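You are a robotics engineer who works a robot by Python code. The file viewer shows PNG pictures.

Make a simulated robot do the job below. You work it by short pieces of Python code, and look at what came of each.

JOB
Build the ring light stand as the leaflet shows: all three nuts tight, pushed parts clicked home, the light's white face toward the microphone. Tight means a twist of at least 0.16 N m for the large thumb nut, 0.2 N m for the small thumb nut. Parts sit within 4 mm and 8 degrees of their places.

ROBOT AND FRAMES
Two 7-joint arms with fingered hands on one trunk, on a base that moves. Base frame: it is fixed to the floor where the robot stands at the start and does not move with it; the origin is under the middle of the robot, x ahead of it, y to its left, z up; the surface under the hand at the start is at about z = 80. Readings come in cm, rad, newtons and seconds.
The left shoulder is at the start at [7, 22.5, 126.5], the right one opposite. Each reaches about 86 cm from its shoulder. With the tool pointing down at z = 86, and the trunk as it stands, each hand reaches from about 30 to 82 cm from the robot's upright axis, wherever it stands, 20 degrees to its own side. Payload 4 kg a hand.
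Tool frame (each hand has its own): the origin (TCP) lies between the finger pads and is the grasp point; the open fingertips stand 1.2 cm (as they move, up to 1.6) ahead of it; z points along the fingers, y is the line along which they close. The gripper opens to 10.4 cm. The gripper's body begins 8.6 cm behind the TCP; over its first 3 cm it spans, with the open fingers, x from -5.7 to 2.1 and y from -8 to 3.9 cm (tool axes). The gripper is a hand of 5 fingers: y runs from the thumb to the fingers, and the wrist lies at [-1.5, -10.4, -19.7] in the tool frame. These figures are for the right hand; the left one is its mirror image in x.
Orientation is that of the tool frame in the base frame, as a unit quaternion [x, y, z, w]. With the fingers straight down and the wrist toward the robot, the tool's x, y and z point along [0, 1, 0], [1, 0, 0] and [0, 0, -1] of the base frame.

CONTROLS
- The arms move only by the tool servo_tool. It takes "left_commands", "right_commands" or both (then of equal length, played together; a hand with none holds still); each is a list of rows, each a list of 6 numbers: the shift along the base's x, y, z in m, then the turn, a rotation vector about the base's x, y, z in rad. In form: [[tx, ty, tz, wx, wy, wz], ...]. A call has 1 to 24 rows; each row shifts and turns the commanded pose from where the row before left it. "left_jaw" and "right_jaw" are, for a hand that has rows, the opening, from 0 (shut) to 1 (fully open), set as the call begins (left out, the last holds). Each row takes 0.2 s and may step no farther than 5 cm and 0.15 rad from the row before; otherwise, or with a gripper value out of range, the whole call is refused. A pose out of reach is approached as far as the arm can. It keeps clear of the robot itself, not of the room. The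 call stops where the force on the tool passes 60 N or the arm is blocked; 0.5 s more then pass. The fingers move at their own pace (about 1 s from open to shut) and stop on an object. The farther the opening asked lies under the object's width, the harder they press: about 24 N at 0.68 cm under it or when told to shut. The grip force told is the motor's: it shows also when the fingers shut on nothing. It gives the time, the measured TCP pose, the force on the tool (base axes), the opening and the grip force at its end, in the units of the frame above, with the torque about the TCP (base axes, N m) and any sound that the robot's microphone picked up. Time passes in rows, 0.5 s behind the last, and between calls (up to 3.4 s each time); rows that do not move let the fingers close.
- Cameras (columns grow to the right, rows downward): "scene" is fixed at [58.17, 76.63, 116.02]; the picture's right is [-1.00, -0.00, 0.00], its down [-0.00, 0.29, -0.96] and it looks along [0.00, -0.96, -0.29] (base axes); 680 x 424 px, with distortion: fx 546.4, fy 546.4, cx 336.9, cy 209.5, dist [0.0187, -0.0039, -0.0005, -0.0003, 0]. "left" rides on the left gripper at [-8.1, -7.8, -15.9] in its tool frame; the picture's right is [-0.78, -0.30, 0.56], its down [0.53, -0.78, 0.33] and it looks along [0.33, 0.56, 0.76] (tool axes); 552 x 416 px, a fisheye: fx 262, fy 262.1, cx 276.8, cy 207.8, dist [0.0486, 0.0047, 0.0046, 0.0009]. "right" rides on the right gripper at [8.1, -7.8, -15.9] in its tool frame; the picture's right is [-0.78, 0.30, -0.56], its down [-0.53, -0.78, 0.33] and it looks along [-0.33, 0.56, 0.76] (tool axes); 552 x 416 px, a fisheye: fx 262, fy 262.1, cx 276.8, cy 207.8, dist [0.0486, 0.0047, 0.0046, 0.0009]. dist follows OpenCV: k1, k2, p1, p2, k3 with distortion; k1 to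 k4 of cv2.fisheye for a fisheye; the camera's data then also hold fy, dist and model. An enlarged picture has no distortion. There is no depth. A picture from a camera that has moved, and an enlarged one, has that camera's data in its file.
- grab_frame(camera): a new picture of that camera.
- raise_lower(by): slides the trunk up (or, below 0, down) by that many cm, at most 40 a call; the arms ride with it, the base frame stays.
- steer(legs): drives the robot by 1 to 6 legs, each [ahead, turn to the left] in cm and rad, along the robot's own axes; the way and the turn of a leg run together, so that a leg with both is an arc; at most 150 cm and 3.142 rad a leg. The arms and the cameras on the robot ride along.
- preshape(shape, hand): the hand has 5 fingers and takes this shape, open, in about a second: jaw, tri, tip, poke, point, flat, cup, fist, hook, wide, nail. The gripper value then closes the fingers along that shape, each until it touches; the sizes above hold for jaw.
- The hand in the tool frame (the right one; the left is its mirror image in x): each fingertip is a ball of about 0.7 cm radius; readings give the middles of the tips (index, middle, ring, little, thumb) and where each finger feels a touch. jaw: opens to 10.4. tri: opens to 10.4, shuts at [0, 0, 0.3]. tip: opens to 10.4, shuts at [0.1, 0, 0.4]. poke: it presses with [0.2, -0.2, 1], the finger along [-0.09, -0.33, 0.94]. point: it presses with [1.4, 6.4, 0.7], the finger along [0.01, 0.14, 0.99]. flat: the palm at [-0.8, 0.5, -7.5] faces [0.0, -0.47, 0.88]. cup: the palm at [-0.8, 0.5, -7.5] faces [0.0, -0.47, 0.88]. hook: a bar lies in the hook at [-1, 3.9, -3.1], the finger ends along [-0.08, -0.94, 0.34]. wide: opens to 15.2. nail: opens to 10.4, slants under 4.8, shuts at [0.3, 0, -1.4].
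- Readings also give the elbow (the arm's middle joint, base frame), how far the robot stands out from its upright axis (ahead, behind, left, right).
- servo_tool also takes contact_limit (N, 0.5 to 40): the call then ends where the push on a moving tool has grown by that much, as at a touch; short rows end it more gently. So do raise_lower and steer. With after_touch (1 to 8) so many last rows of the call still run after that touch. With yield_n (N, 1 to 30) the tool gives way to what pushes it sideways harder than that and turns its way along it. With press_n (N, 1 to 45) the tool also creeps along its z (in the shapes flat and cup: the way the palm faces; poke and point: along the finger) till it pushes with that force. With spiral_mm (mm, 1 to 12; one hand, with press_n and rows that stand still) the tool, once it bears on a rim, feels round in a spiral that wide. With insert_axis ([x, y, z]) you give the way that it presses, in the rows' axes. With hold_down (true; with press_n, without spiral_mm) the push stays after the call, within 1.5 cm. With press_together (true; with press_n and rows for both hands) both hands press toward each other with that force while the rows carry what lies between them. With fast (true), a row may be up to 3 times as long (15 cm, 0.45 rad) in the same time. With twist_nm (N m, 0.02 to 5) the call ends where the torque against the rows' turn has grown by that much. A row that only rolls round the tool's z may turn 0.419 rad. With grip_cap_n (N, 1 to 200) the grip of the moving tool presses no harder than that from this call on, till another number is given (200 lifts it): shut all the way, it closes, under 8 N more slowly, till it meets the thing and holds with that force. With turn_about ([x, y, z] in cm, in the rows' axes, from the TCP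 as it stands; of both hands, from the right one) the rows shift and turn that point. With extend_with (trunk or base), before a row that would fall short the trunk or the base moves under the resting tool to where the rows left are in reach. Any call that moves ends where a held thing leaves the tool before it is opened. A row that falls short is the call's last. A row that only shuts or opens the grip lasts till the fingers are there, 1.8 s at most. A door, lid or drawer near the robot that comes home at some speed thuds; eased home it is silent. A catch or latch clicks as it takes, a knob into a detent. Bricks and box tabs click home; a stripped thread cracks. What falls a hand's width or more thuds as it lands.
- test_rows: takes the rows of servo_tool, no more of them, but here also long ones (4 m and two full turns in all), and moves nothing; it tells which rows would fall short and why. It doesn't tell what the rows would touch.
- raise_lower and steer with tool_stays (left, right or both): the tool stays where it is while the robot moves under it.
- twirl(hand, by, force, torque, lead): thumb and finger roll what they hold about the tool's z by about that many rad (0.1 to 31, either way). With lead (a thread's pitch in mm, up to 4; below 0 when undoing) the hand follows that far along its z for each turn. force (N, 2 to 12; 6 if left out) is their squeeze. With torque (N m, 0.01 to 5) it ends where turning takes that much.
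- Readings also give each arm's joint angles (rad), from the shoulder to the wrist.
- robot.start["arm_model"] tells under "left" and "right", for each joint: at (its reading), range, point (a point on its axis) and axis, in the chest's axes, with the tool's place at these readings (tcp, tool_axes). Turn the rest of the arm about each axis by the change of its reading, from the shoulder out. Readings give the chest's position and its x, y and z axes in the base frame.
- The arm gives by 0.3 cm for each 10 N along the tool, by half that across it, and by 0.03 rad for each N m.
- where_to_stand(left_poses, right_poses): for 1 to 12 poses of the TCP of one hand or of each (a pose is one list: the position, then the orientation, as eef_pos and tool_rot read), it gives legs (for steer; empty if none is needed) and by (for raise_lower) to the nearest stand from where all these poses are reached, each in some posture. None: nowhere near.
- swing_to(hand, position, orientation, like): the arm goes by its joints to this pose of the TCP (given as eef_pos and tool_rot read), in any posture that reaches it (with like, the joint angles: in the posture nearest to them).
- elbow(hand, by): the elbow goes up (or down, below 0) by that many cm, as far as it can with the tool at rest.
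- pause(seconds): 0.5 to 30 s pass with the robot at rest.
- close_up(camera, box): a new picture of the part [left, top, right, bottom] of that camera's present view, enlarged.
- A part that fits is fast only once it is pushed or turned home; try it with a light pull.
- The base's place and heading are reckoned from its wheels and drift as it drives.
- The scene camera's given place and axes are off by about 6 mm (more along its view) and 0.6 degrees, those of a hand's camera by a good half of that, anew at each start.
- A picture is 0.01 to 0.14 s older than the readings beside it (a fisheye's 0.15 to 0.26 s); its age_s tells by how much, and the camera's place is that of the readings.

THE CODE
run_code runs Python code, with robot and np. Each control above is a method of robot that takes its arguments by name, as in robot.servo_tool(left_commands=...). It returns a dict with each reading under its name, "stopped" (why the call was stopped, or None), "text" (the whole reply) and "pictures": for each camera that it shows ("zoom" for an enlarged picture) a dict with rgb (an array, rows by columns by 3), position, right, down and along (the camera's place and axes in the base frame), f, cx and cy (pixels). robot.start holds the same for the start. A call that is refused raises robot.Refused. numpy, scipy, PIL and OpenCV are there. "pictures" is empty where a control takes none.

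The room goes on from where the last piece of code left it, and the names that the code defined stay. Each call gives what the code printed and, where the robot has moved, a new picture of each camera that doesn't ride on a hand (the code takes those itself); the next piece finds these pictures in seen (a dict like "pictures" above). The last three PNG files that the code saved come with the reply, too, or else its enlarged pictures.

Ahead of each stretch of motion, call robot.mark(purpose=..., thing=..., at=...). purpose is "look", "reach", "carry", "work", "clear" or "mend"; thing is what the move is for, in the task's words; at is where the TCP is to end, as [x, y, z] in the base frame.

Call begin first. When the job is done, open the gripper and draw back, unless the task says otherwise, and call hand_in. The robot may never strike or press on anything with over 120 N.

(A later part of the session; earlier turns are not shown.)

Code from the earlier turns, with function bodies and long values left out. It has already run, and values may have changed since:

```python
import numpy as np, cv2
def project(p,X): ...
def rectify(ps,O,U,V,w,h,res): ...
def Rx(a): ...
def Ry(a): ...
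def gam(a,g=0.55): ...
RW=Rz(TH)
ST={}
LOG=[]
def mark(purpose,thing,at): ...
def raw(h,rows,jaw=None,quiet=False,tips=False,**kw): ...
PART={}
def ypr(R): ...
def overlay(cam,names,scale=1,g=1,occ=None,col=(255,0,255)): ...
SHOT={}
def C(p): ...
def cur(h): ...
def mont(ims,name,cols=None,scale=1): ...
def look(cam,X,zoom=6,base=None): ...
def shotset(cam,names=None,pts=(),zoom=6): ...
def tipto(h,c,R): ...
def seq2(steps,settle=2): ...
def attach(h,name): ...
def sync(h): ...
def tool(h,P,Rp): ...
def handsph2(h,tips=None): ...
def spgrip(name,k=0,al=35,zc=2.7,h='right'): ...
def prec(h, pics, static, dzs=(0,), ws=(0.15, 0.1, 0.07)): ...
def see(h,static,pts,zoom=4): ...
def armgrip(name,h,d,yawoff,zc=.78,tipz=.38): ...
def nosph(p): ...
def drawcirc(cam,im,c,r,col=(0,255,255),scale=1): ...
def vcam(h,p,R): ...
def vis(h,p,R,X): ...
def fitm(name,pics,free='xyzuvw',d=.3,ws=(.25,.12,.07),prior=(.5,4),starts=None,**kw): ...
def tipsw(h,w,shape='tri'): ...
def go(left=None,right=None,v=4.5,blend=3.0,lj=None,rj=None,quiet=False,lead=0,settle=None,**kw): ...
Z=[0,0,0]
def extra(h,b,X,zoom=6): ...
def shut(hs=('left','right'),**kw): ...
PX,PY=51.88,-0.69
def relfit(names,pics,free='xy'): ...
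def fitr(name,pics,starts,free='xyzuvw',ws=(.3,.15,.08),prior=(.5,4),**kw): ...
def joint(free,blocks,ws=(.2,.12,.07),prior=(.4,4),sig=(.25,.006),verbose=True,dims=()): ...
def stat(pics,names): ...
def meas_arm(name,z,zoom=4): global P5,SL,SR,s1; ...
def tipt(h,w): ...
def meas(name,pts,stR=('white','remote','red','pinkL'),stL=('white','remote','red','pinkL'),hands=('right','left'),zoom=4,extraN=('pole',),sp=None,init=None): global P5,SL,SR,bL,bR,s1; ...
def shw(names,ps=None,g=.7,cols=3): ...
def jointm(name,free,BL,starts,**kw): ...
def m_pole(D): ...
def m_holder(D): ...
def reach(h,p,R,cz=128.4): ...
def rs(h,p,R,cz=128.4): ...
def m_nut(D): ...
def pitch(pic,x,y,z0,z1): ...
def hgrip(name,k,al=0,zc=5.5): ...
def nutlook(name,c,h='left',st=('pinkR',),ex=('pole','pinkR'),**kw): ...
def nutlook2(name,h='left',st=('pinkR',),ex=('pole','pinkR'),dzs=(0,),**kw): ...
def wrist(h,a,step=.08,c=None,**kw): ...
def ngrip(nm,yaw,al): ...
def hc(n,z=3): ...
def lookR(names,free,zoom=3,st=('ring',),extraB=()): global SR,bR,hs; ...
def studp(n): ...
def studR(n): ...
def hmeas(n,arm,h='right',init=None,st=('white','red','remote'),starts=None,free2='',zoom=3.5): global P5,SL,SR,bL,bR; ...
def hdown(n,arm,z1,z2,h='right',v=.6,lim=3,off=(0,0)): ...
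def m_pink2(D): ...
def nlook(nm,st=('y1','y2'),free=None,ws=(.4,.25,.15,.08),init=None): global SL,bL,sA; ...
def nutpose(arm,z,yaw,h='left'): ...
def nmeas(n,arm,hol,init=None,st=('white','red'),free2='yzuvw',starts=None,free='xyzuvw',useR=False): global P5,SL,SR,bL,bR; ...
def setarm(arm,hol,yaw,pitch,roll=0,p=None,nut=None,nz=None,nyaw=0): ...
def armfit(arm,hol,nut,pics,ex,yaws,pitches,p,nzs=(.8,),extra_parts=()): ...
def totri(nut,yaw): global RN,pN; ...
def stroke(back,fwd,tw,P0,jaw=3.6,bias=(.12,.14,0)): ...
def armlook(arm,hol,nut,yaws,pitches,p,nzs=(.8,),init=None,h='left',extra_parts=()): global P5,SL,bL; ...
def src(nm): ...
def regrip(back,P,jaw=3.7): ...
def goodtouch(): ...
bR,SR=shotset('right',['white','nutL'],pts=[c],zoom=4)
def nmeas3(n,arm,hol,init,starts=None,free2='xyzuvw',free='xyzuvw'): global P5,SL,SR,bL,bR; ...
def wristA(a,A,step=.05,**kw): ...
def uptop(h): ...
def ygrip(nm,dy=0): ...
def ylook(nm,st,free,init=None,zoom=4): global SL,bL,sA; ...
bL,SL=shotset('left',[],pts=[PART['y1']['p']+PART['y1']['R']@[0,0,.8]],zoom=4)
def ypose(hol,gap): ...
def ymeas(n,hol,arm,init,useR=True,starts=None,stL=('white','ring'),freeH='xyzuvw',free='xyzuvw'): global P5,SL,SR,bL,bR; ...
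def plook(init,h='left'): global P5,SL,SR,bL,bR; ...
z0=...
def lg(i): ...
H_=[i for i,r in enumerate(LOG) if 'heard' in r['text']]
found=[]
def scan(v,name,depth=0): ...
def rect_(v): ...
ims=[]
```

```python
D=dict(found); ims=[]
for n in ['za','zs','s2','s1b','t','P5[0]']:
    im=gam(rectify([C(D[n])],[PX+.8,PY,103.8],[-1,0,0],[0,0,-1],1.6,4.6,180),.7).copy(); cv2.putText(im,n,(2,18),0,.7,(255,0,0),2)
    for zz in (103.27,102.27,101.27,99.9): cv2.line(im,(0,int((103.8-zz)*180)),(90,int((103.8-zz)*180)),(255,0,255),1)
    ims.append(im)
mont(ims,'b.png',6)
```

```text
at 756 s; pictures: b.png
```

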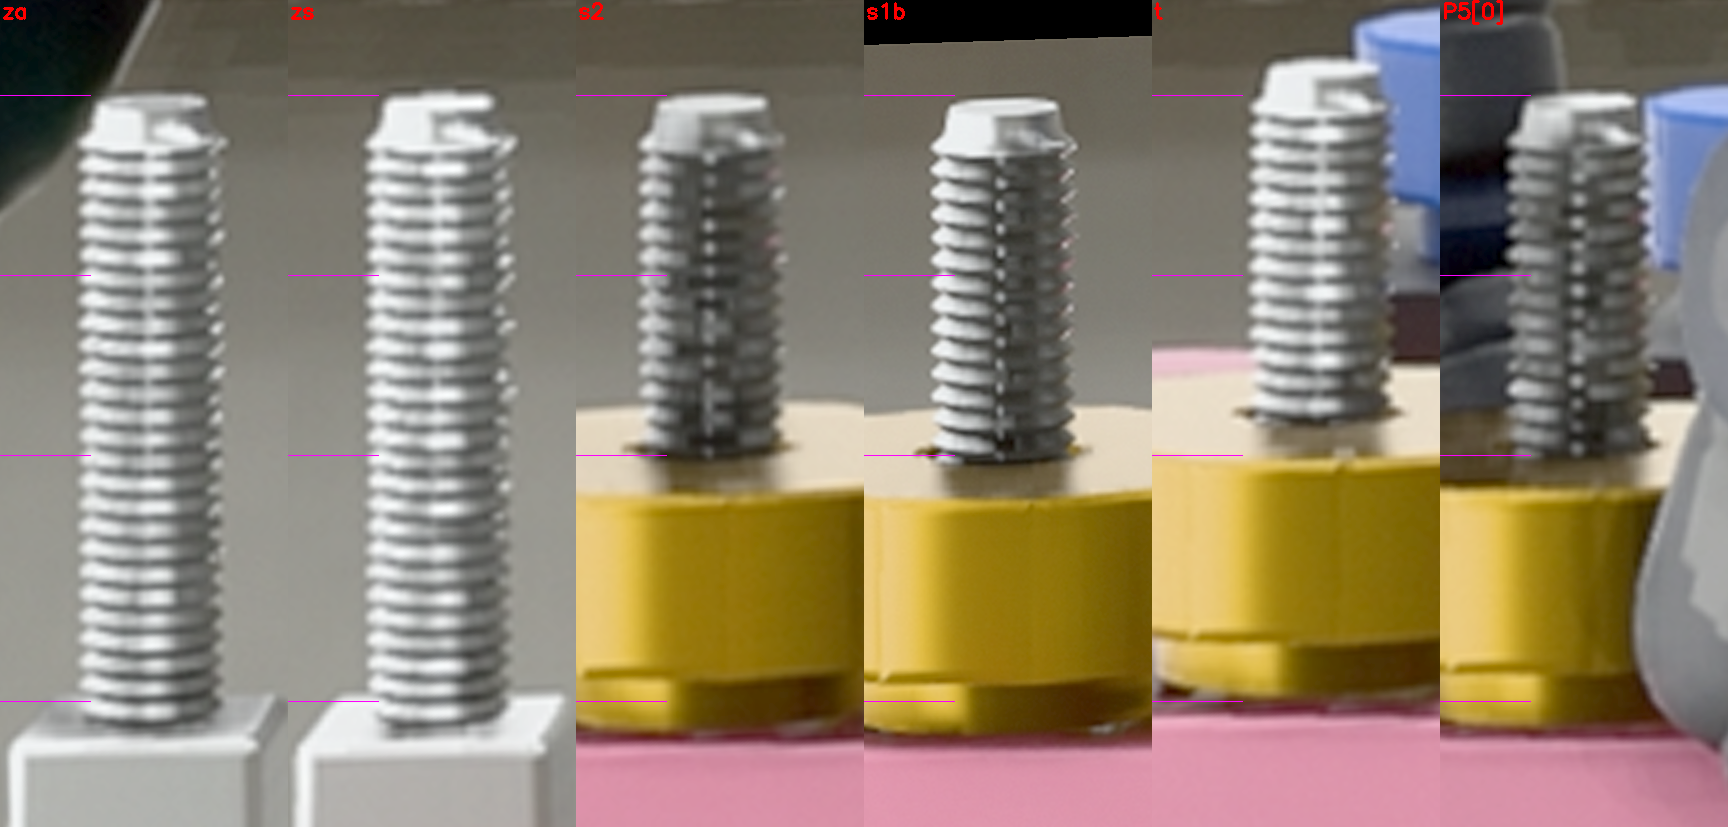

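```python
def heard(r): return [l for l in r['text'].split('\n') if 'heard' in l]
def studtop(show=True):
    v=look('scene',[PX,PY,101.5],6); out=[]
    for n,q in (('snapped',D['s1b']),('popped',D['t']),('now',v)):
        im=gam(rectify([C(q)],[PX+1.2,PY,104.6],[-1,0,0],[0,0,-1],2.4,4.0,150),.7).copy(); cv2.putText(im,n,(2,18),0,.7,(255,0,0),2); cv2.line(im,(0,int((104.6-103.27)*150)),(110,int((104.6-103.27)*150)),(255,0,255),1); out.append(im)
    mont(out,'a.png',3); return v
r=raw('left',[[0,0,.2]]*7+[Z],quiet=True); print('F',ST['left']['F'].round(1),heard(r))
for i in range(3):
    f=ST['left']['F'][2]
    if f<1.2: break
    dz=min(.5,.1+f*.055); r=raw('left',[[0,0,dz/2]]*2+[Z],quiet=True); print('F',ST['left']['F'].round(1),(cur('left')[0]-z0).round(2),heard(r))
studtop()
```

```text
F [1.  0.2 4.4] []
F [ 0.9 -1.4  1.5] [ 0.24  0.2  -0.28] []
F [ 1.1 -0.9 -1.3] [ 0.36  0.08 -0.2 ] []
at 760 s; pictures: scene, a.png
```

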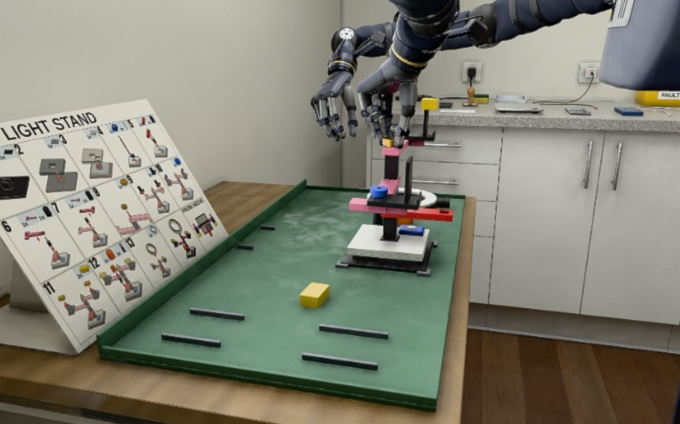

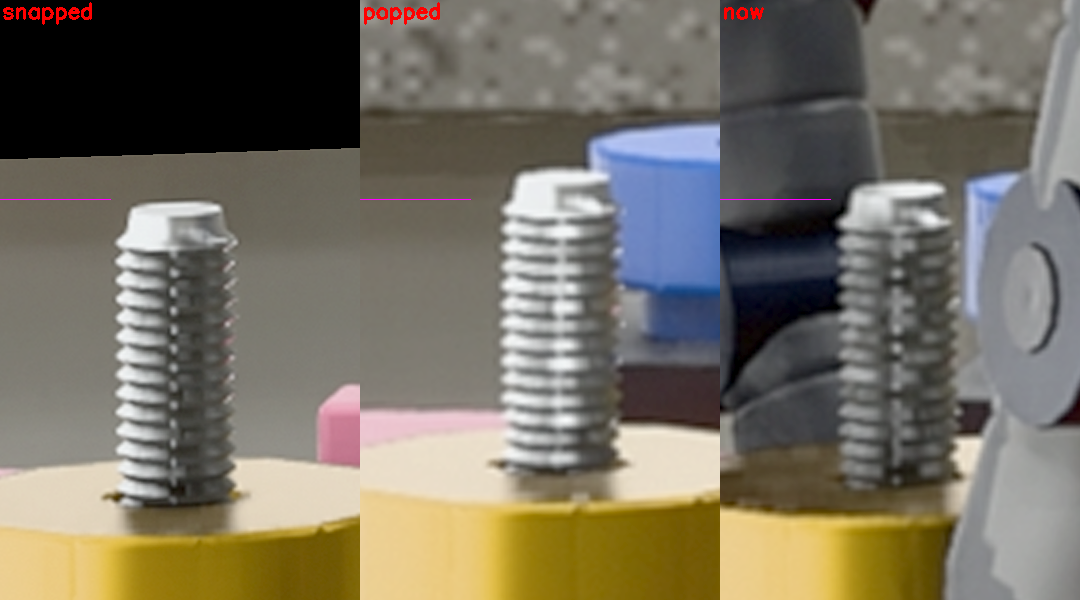

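```python
zs0=cur('left')[0].copy()
r=raw('left',[[0,0,.14]]*7+[Z],tips=True,contact_limit=6.5); print((cur('left')[0]-zs0).round(2))
if not r['stopped']:
    r=raw('left',[[0,0,.17]]*6+[Z],tips=True,contact_limit=3); print((cur('left')[0]-zs0).round(2))
PART['nutL']['p']=cur('left')[0]-[.2,.15,1.0]
plook(SHOT[bL['shot']])
a=look('scene',[PX,PY,87],6); b=look('scene',[PX,PY,96],6); mont([gam(p['rgb'],.6) for p in (a,b)],'a.png',2,scale=1.3)
```

```text
left p [ 51.93  -0.53 102.05] ypr [-45.6  -0.4  -0.1] F [-0.3  0.3 -3.2] M [-0.08 -0.1  -0.01] w 2.15 g 24.2 q [ 1.49  0.58 -1.71  2.14  0.89 -1.02  0.96] el [ 44.  39. 126.]
  tips [[-0.92, 1.82, 0.41], [0.96, 1.71, 0.25], [2.53, -0.42, -6.65], [3.78, -0.47, -7.14], [-0.03, -2.0, 0.25]]
   t: 761.6 | left_touch: [[-0.78, 1.4, 0.43], [0.72, 1.24, 0.33], -, -, [-0.05, -1.54, 0.21]] | left joints allow a turn about the tool's z of: [3.665, -2.094] | chest position: [7.94, -1.9, 128.22]
[-0.18  0.05  1.03]
left p [ 52.09  -0.47 102.96] ypr [-45.7  -0.3  -0.2] F [ 0.7 -1.2 -3.1] M [-0.09 -0.07 -0.01] w 2.15 g 24.1 q [ 1.54  0.58 -1.71  2.14  0.94 -1.02  0.96] el [ 44.  39. 127.]
  tips [[-0.92, 1.82, 0.41], [0.96, 1.71, 0.25], [2.53, -0.42, -6.65], [3.78, -0.47, -7.14], [-0.03, -2.0, 0.25]]
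   t: 763.2 | left_touch: [[-0.76, 1.45, 0.36], [0.72, 1.27, 0.28], -, -, [0.03, -1.48, 0.21]] | left joints allow a turn about the tool's z of: [3.665, -2.094] | chest position: [7.85, -1.89, 127.9]
[-0.02  0.11  1.94]
nutL [ 51.906  -0.618 101.87 ] [13.21  0.    0.  ]
score 193 {'left182': ([0.15, -0.08, -0.19], [-1.0, 0.0, -7.5]), 'right183': ([-0.07, -0.38, -0.17], [-0.4, -0.5, -5.6])} {}
err left [ 0.15 -0.18 -0.2 ] [-1.   0.  -7.5]
nut z rise 1.97 tcp-nut [0.23 0.07 0.99]
at 763 s; pictures: scene, b.png, a.png
```

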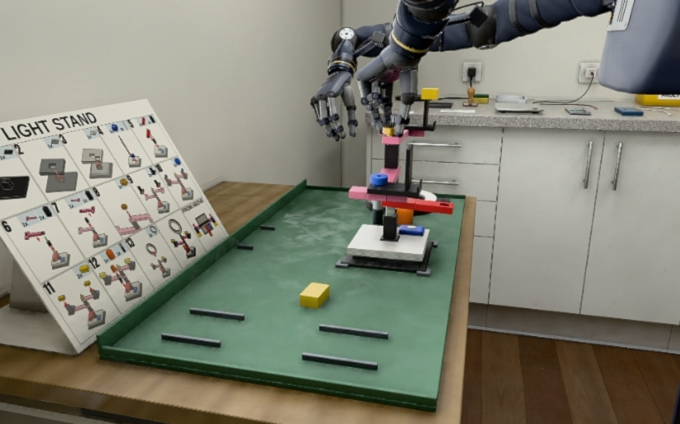

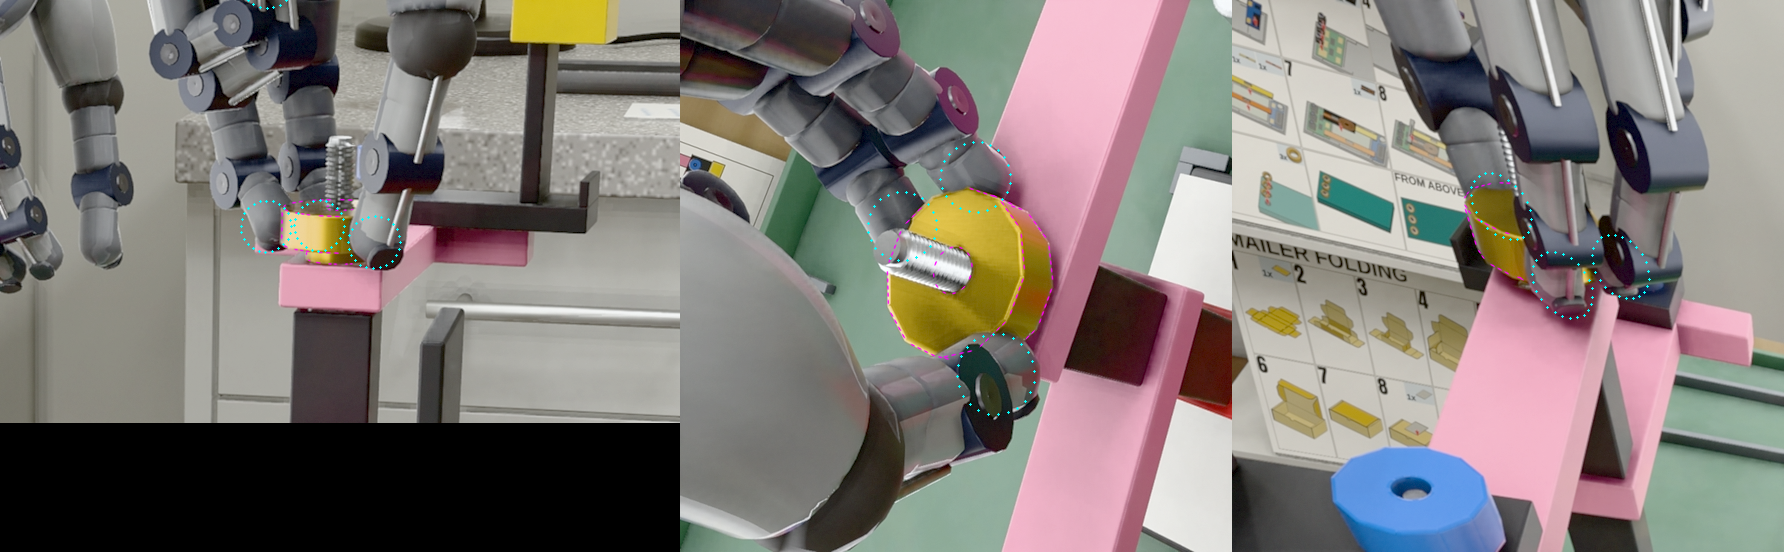

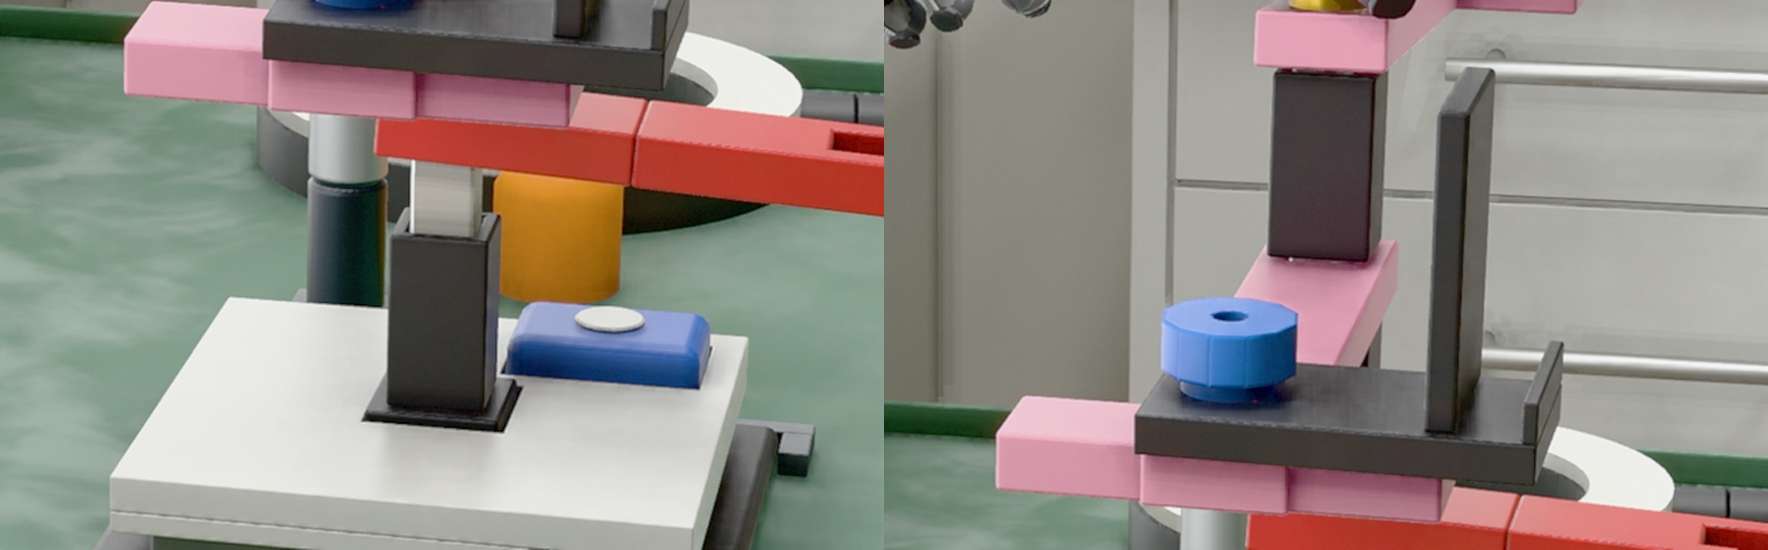

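```python
r=raw('left',[[0,-.008,-.24]]*7+[[0,0,-.1]]*11+[Z],tips=True,contact_limit=17); print((cur('left')[0]-zs0).round(2))
studtop()
```

```text
left p [ 51.97  -0.73 100.69] ypr [-45.6  -0.7  -0.2] F [ 1.3 -1.5  8. ] M [-0.1  -0.1  -0.01] w 2.15 g 24.7 q [ 1.48  0.57 -1.73  2.13  0.86 -1.    0.98] el [ 44.  39. 125.]
  tips [[-0.92, 1.82, 0.41], [0.9, 1.76, 0.18], [2.53, -0.42, -6.65], [3.78, -0.47, -7.14], [-0.02, -1.92, 0.19]]
   t: 767.3 | left_touch: [[-0.78, 1.45, 0.56], [0.67, 1.37, 0.15], -, -, [0.06, -1.51, 0.18]] | left joints allow a turn about the tool's z of: [3.665, -2.094] | chest position: [7.84, -1.82, 127.86]
[-0.13 -0.15 -0.32]
at 767 s; pictures: scene, a.png
```

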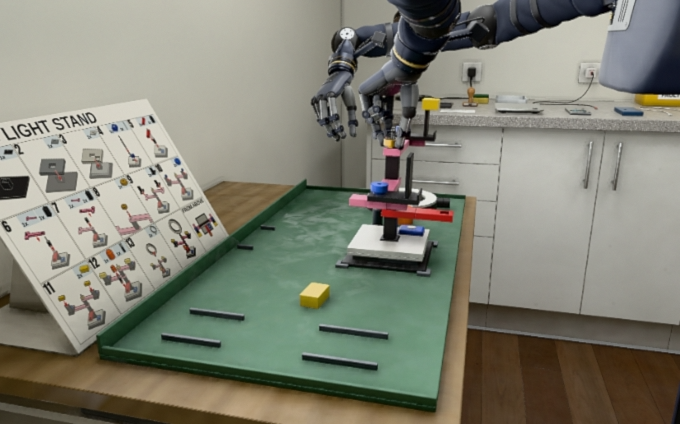

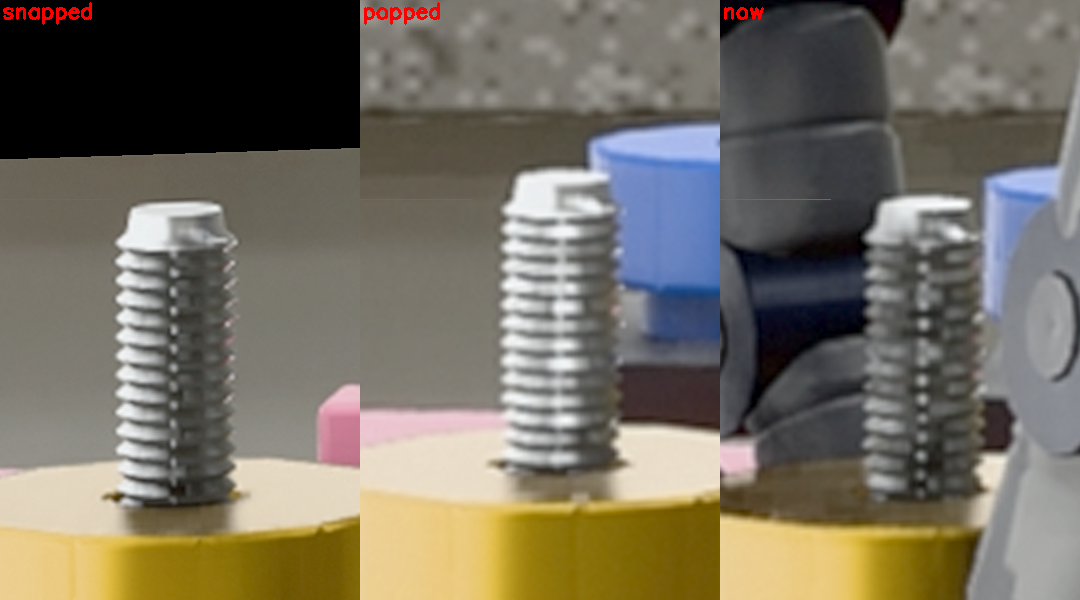

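```python
r=raw('left',[[.015,.01,-.09]]*7+[Z],tips=True,contact_limit=11); print((cur('left')[0]-zs0).round(2))
studtop()
```

```text
left p [ 52.27  -0.8  100.73] ypr [-45.8  -1.3  -0.2] F [ 0.3 -0.4  2.4] M [-0.01 -0.    0.01] w 2.15 g 24.2 q [ 1.48  0.57 -1.72  2.13  0.86 -1.    0.97] el [ 44.  39. 125.]
  tips [[-0.92, 1.82, 0.41], [0.89, 1.78, 0.3], [2.53, -0.42, -6.65], [3.75, -0.48, -7.01], [0.1, -1.91, 0.12]]
   t: 769.3 | left_touch: [[-0.74, 1.41, 0.45], [0.61, 1.37, 0.15], -, -, [-0.07, -1.49, 0.19]] | left joints allow a turn about the tool's z of: [3.665, -2.094] | chest position: [7.87, -1.81, 127.83] | stopped in row 8 (left hand): the force on the tool changed by as much as was asked; the commanded pose now lies on the row's line, as far along as the tool got
[ 0.16 -0.22 -0.28]
at 769 s; pictures: scene, a.png
```

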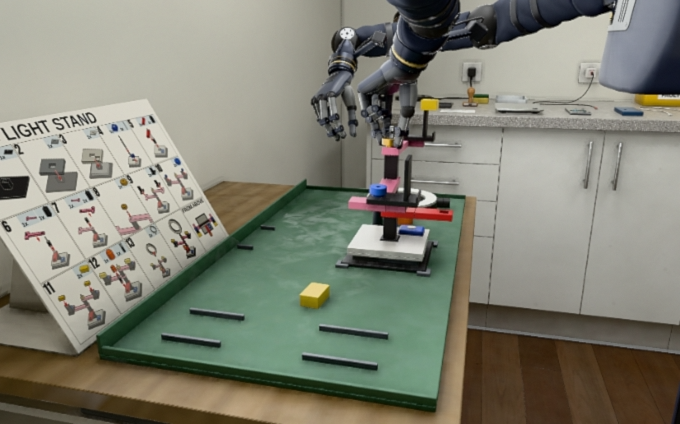

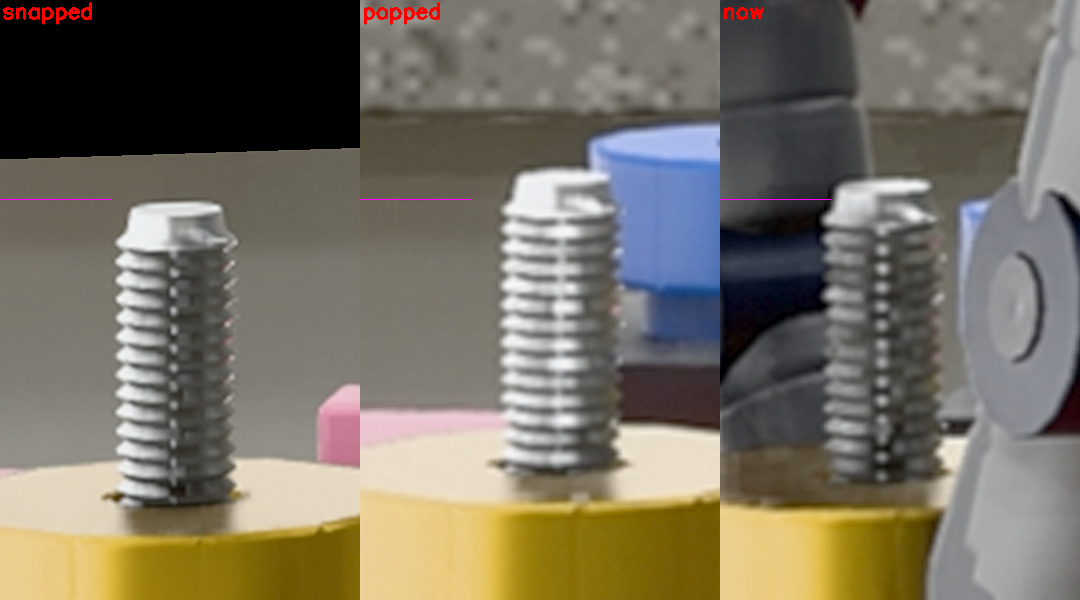

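```python
zs1=cur('left')[0].copy()
r=raw('left',[[-.008,.012,.235]]*10+[Z,Z,Z,Z],tips=True); print((cur('left')[0]-zs1).round(2))
PART['nutL']['p']=cur('left')[0]-[.2,.1,1.0]
plook(SHOT[bL['shot']])
def footlook():
    global FS
    a=look('scene',[PX,PY,86.5],6); b=look('right',[PX,PY,86],6); c=look('left',[PX,PY,86],6); FS=[a,b,c]
    mont([gam(p['rgb'],.55) for p in FS],'a.png',3)
footlook()
```

```text
left p [ 52.08  -0.66 102.9 ] ypr [-45.8  -1.3  -0.2] F [-1.  -0.  -4.4] M [-0.03 -0.02  0.01] w 2.13 g 24.2 q [ 1.52  0.58 -1.69  2.15  0.91 -1.02  0.96] el [ 43.  39. 126.]
  tips [[-0.92, 1.82, 0.41], [0.89, 1.78, 0.3], [2.53, -0.42, -6.65], [3.75, -0.48, -7.01], [0.01, -1.89, 0.19]]
   t: 772.3 | left_mean force: [-0.03, -0.17, -3.63] | left_touch: [[-0.76, 1.36, 0.43], [0.73, 1.24, 0.33], -, -, [-0.01, -1.46, 0.15]] | right_mean force: [0.01, -0.03, 0.11] | left joints allow a turn about the tool's z of: [3.665, -2.094] | chest position: [7.87, -1.99, 127.83]
[-0.19  0.14  2.17]
nutL [ 51.92   -0.787 101.941] [13.21  0.    0.  ]
score 191 {'left184': ([0.2, -0.04, -0.13], [-0.9, -1.1, -7.8]), 'right185': ([-0.07, -0.38, -0.17], [-0.5, -0.0, -4.7])} {}
err left [ 0.22 -0.14 -0.12] [-0.9 -1.1 -7.8]
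nut z rise 2.04 tcp-nut [0.23 0.17 1.04]
at 772 s; pictures: scene, b.png, a.png
```

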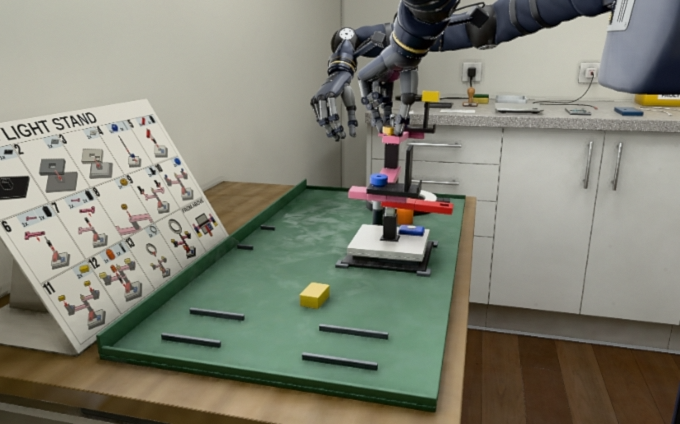

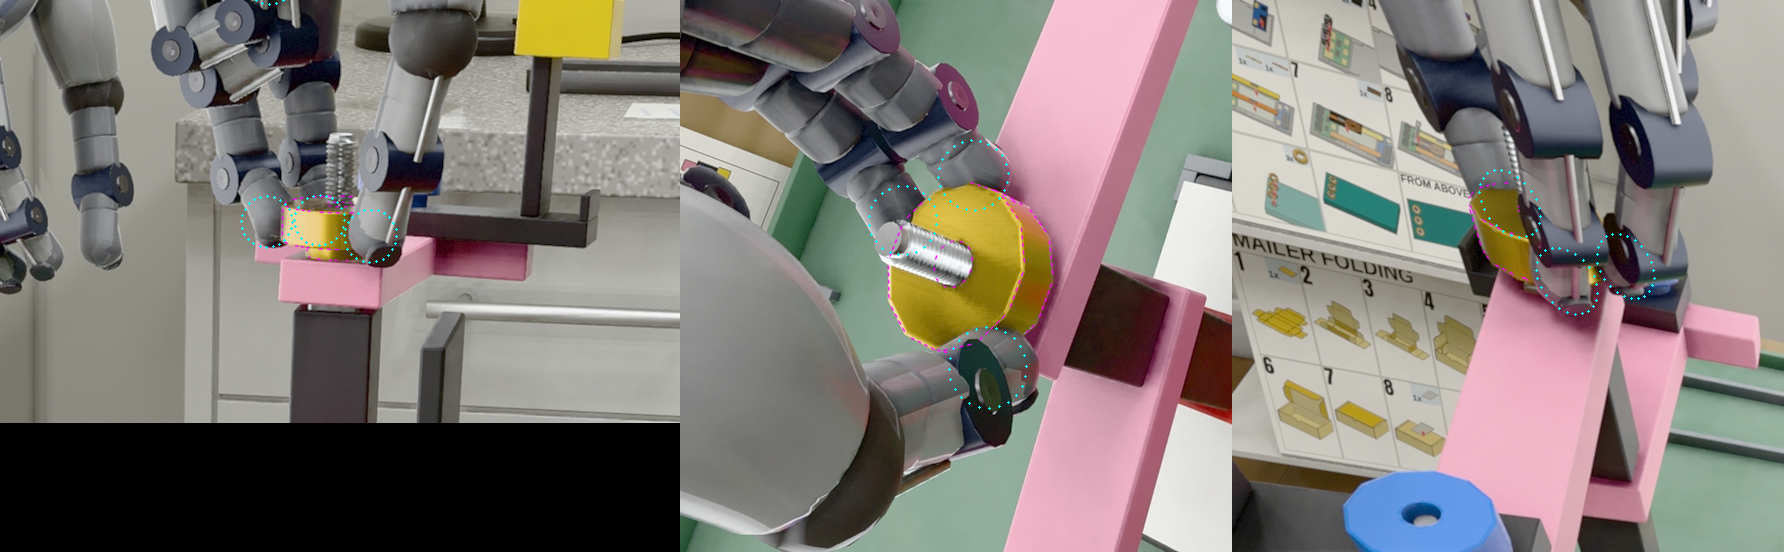

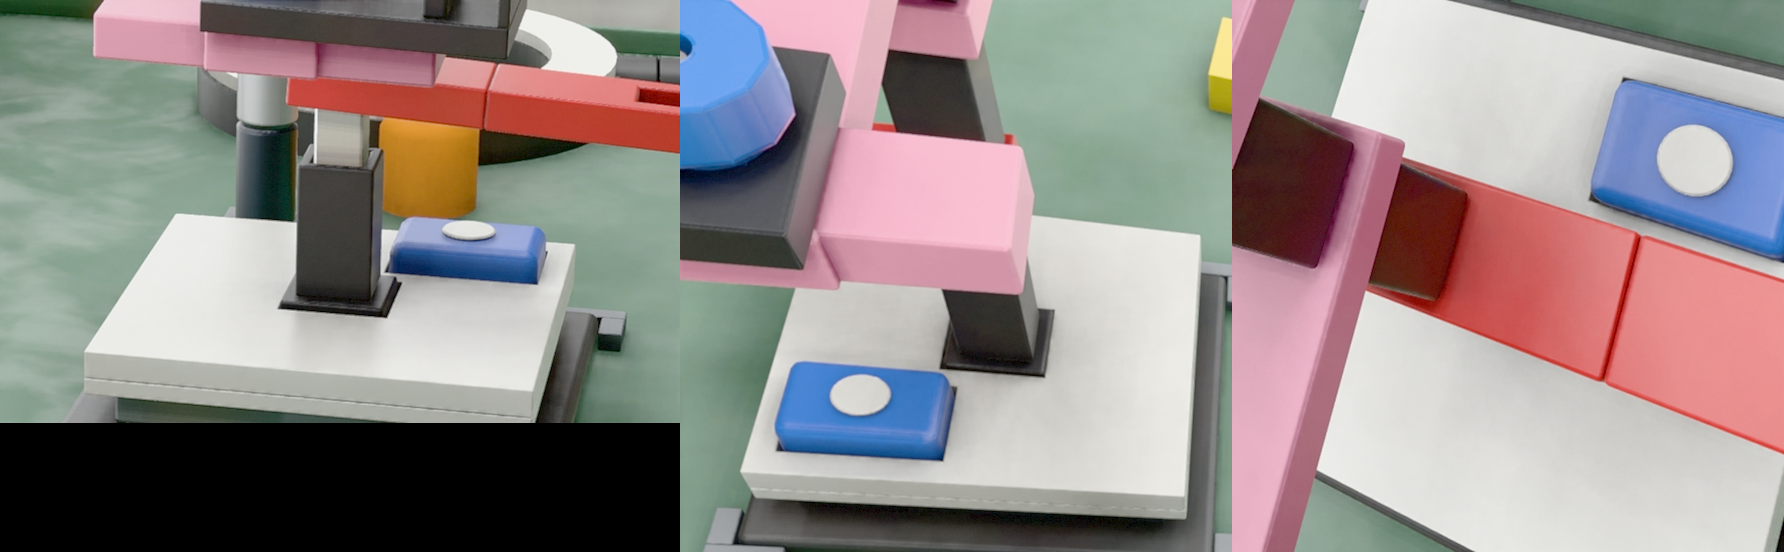

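```python
FS0=FS; zs2=cur('left')[0].copy(); raw2=ST['left']['p'].copy()
r=raw('left',[[0,0,.2]]*7+[Z,Z,Z],tips=True); print((ST['left']['p']-raw2).round(2))
footlook()
mont([gam(p['rgb'],.55) for p in FS0+FS],'a.png',3)
```

```text
left p [ 52.18  -0.67 104.34] ypr [-45.9  -1.3  -0.2] F [-0.2  0.1 -3.5] M [ 0.01 -0.04  0.01] w 2.13 g 24.2 q [ 1.54  0.58 -1.67  2.16  0.96 -1.04  0.95] el [ 44.  39. 127.]
  tips [[-0.92, 1.82, 0.41], [0.89, 1.78, 0.3], [2.53, -0.42, -6.65], [3.75, -0.48, -7.01], [0.01, -1.89, 0.19]]
   t: 774.4 | left_mean force: [0.15, 0.33, -4.17] | left_touch: [[-0.84, 1.43, 0.37], [0.68, 1.25, 0.29], -, -, [-0.01, -1.51, 0.19]] | right_mean force: [-0.2, 0.05, -0.09] | left joints allow a turn about the tool's z of: [3.665, -2.094] | chest position: [7.88, -1.99, 127.83]
[ 0.03 -0.04  1.36]
at 774 s; pictures: scene, a.png
```

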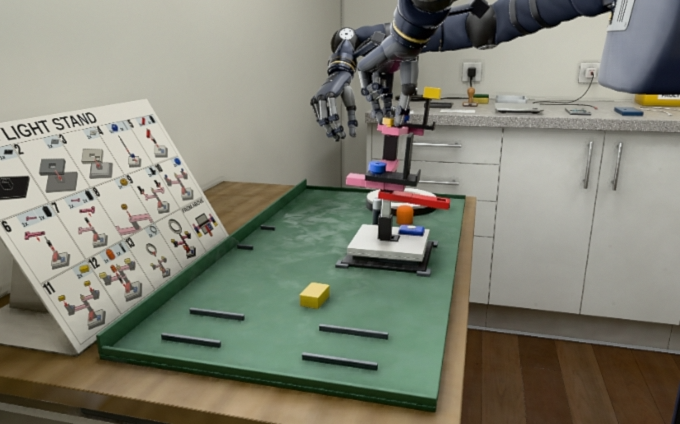

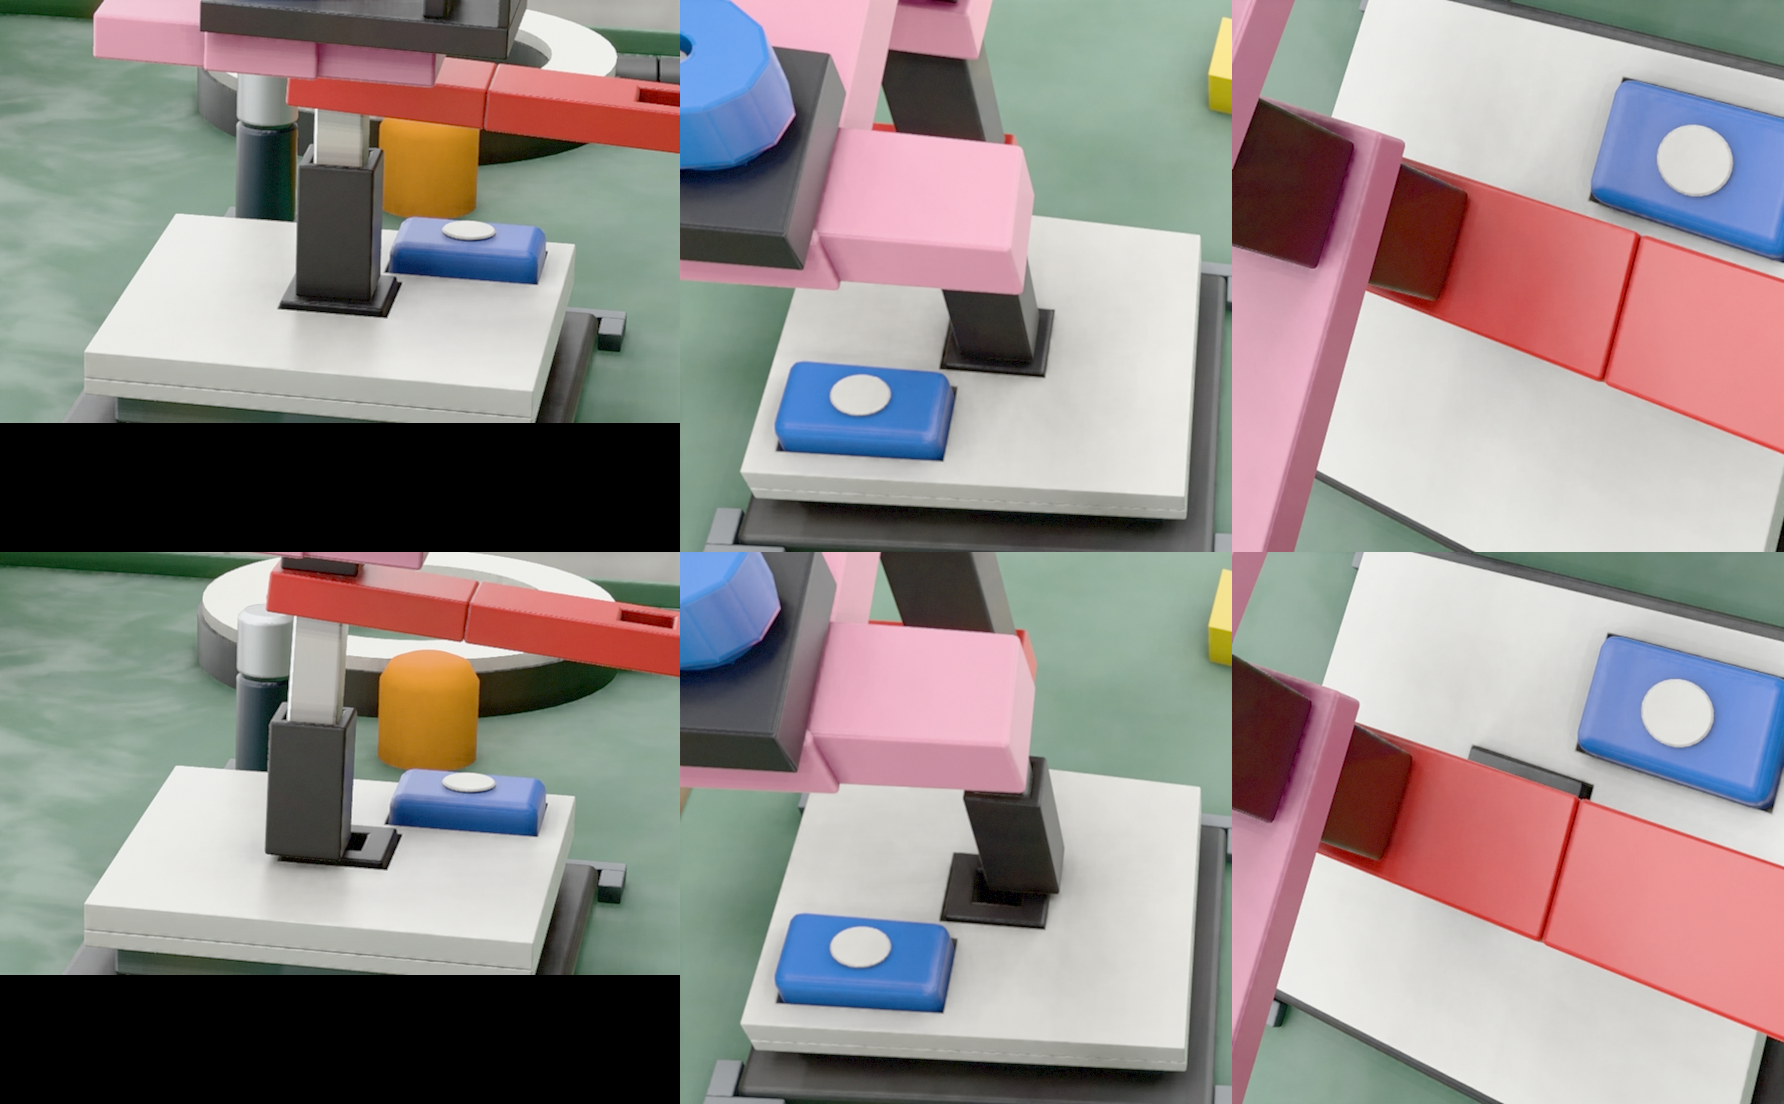

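```python
print(PART['sp1']['p'].round(2),ypr(PART['sp1']['R']).round(1))
def footfit(starts=None,show=True):
    global FS,bR,SR
    a=look('scene',[PX,PY,86.5],6); a2=look('scene',[PX,PY,99],6)
    bR,SR=shotset('right',['white'],pts=[np.array([PX,PY,85.5]),np.array([PX,PY,103.])],zoom=6); SHOT[bR['shot']]=np.array([-.07,-.38,-.17,-.0005,0,-.0047])
    FS=[a,SR[0],a2,SR[1]]
    joint({},stat(SR,['white','remote'])+[(SR[0],'white'),(SR[0],'remote')],ws=(.2,.1),prior=(.2,3),verbose=False)
    for p in FS: p['occ']=['pinkR','h2','sp1','white']
    jointm('sp1','xyuvw',[(a,'sp1'),(SR[0],'sp1'),(SR[0],'white'),(SR[0],'remote')],starts or [(PART['sp1']['p']+d,PART['sp1']['R']) for d in ([0,0,0],[.2,0,0],[-.2,0,0],[0,.25,0],[0,-.25,0])],ws=(.3,.15,.08),prior=(.5,5))
    joint({'nutL':'xyz'},[(a2,'nutL'),(SR[1],'nutL'),(SR[0],'white'),(SR[0],'remote')],ws=(.3,.15,.08),prior=(.4,3),verbose=False)
    print('sleeve foot - socket',(PART['sp1']['p']-[PX,PY,0]).round(2),ypr(PART['sp1']['R']).round(1),'nut - seat',(PART['nutL']['p']-[PX,PY,99.9]).round(2))
    if show: mont([overlay(C(p),['sp1','nutL','white'],1,.5) for p in FS],'b.png',2,scale=1.2)
PART['sp1']['p']=np.array([PX+.85,PY+.95,84.16]); PART['sp1']['R']=Rx(2.5)@Ry(-2.5); PART['nutL']['p']=PART['nutL']['p']+[0,0,1.36]
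PART['pinkR']['p']=np.array([51.95,-.6,98.75+3.3]); setarm('pinkR','h2',-90,1,nut='nutB',nz=.7)
footfit()
```

```text
[51.88 -0.69 94.62] [-90.3   0.    0. ]
116 [52.64  0.32 84.16] [ 1.2 -0.6  5.8]
116 [52.64  0.28 84.16] [ 1.2 -0.5  5.4]
115 [52.64  0.29 84.16] [ 1.2 -0.7  5.5]
115 [52.64  0.29 84.16] [ 1.2 -0.7  5.5]
113 [52.65  0.18 84.16] [ 1.5 -0.6  4.7]
{'right186': ([-0.16, -0.39, -0.13], [-0.8, -1.5, -6.1])}
sleeve foot - socket [ 0.76  1.01 84.16] [ 1.2 -0.6  5.8] nut - seat [ 0.17 -0.32  3.45]
at 774 s; pictures: b.png
```

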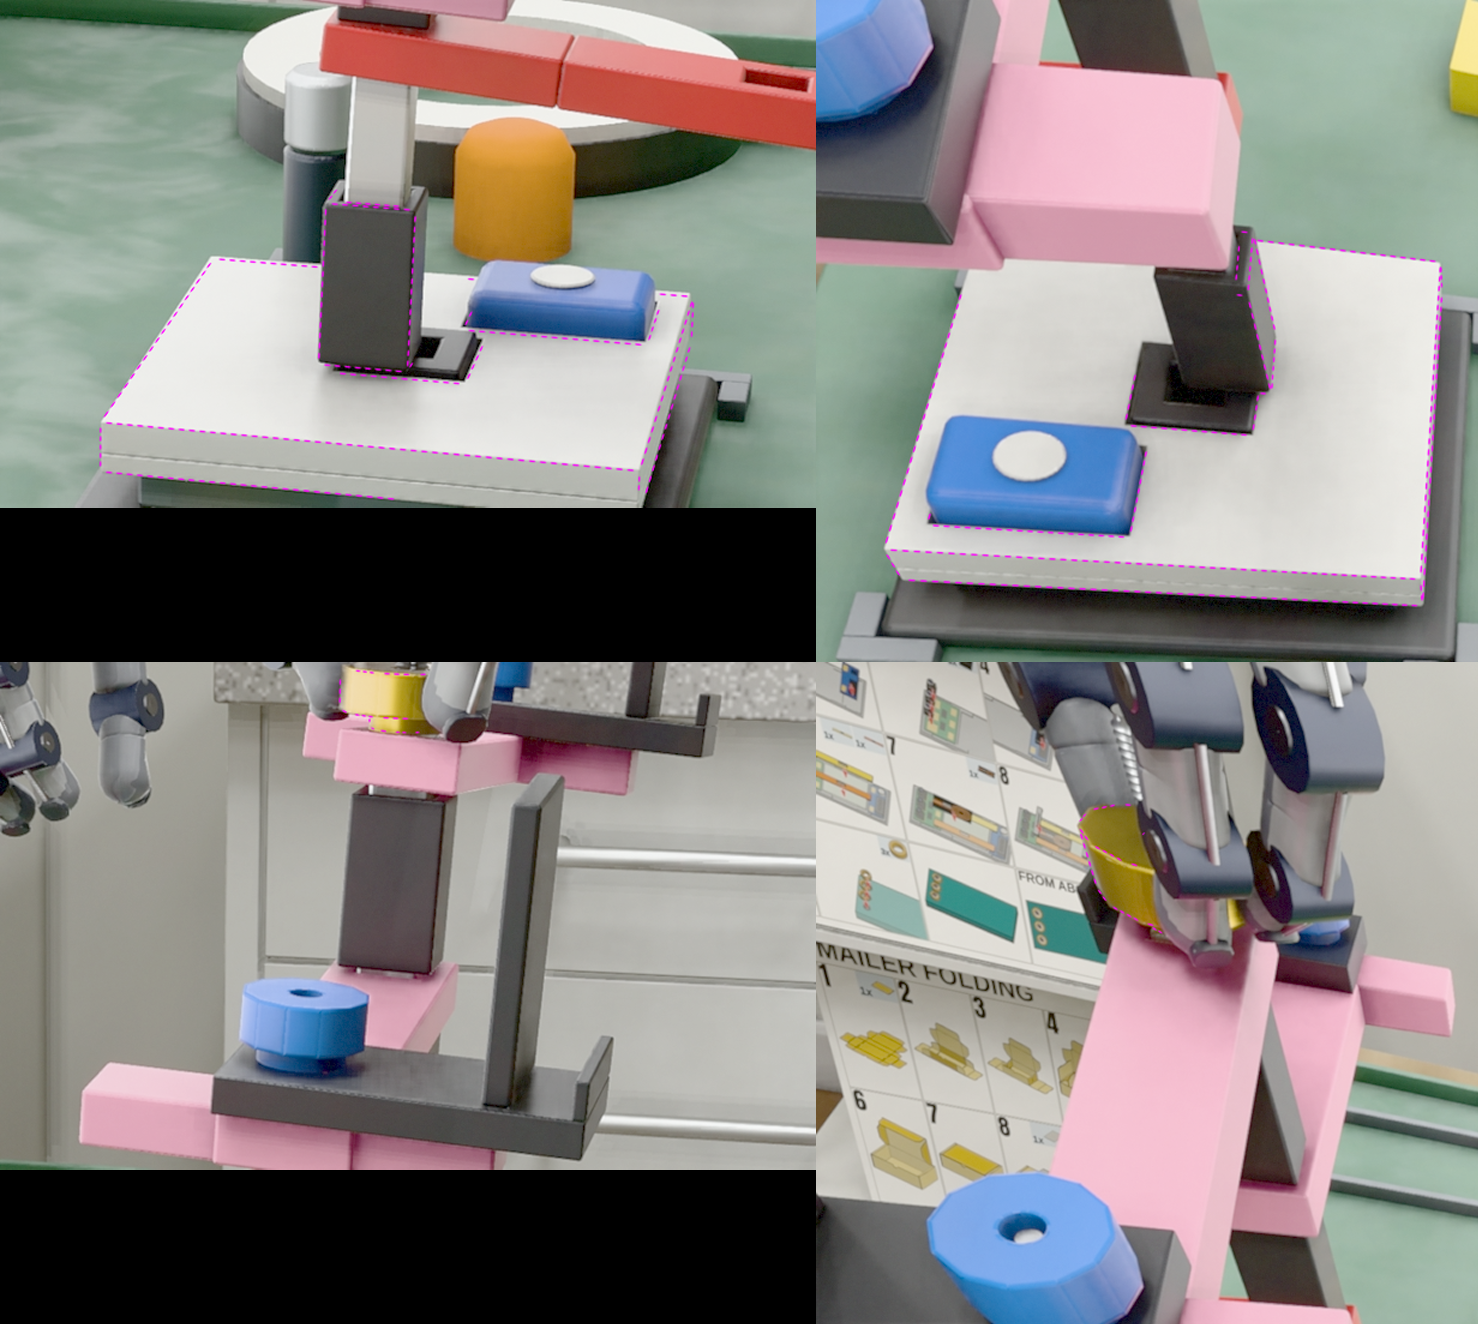

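```python
def swingfoot(dx,dy,dz=0,n=5,**kw):
    L=cur('left')[0][2]-84.2
    return raw('left',[[0,0,dz/n,dy/L/n,-dx/L/n,0]]*n+[Z,Z,Z],**kw)
mark('mend','pole',[PX,PY,101])
r=swingfoot(-.8,-1.05,contact_limit=3)
PART['sp1']['p']=np.array([PX+.1,PY+.1,84.16]); PART['sp1']['R']=np.eye(3)
footfit()
```

```text
left p [ 52.28  -0.56 104.38] ypr [-45.8  -1.6  -3.9] F [-0.1  0.2 -4. ] M [ 0.04 -0.09  0.03] w 2.13 g 23.5 q [ 1.52  0.61 -1.66  2.14  1.   -0.98  0.92] el [ 43.  40. 126.]
   t: 776.2 | left_mean force: [0.0, -0.2, -3.84] | left_touch: [[-0.82, 1.41, 0.37], [0.72, 1.23, 0.31], -, -, [-0.04, -1.49, 0.21]] | right_mean force: [-0.05, 0.33, -0.17] | left joints allow a turn about the tool's z of: [3.665, -2.094] | chest position: [7.88, -1.99, 127.83]
121 [52.39 -0.51 84.16] [ 0.8 -2.   0.5]
109 [52.05 -0.61 84.16] [-0.6 -1.4 -0.4]
109 [52.05 -0.52 84.16] [ 0.5 -1.1  0.4]
101 [51.94 -0.99 84.16] [ 0.2 -1.4 -1.1]
100 [51.77 -0.5  84.16] [-2.2 -1.3  1.8]
{'right187': ([-0.15, -0.4, -0.15], [-0.6, -1.5, -6.0])}
sleeve foot - socket [ 0.51  0.18 84.16] [ 0.8 -2.   0.5] nut - seat [ 0.27 -0.34  3.48]
at 776 s; pictures: scene, b.png
```

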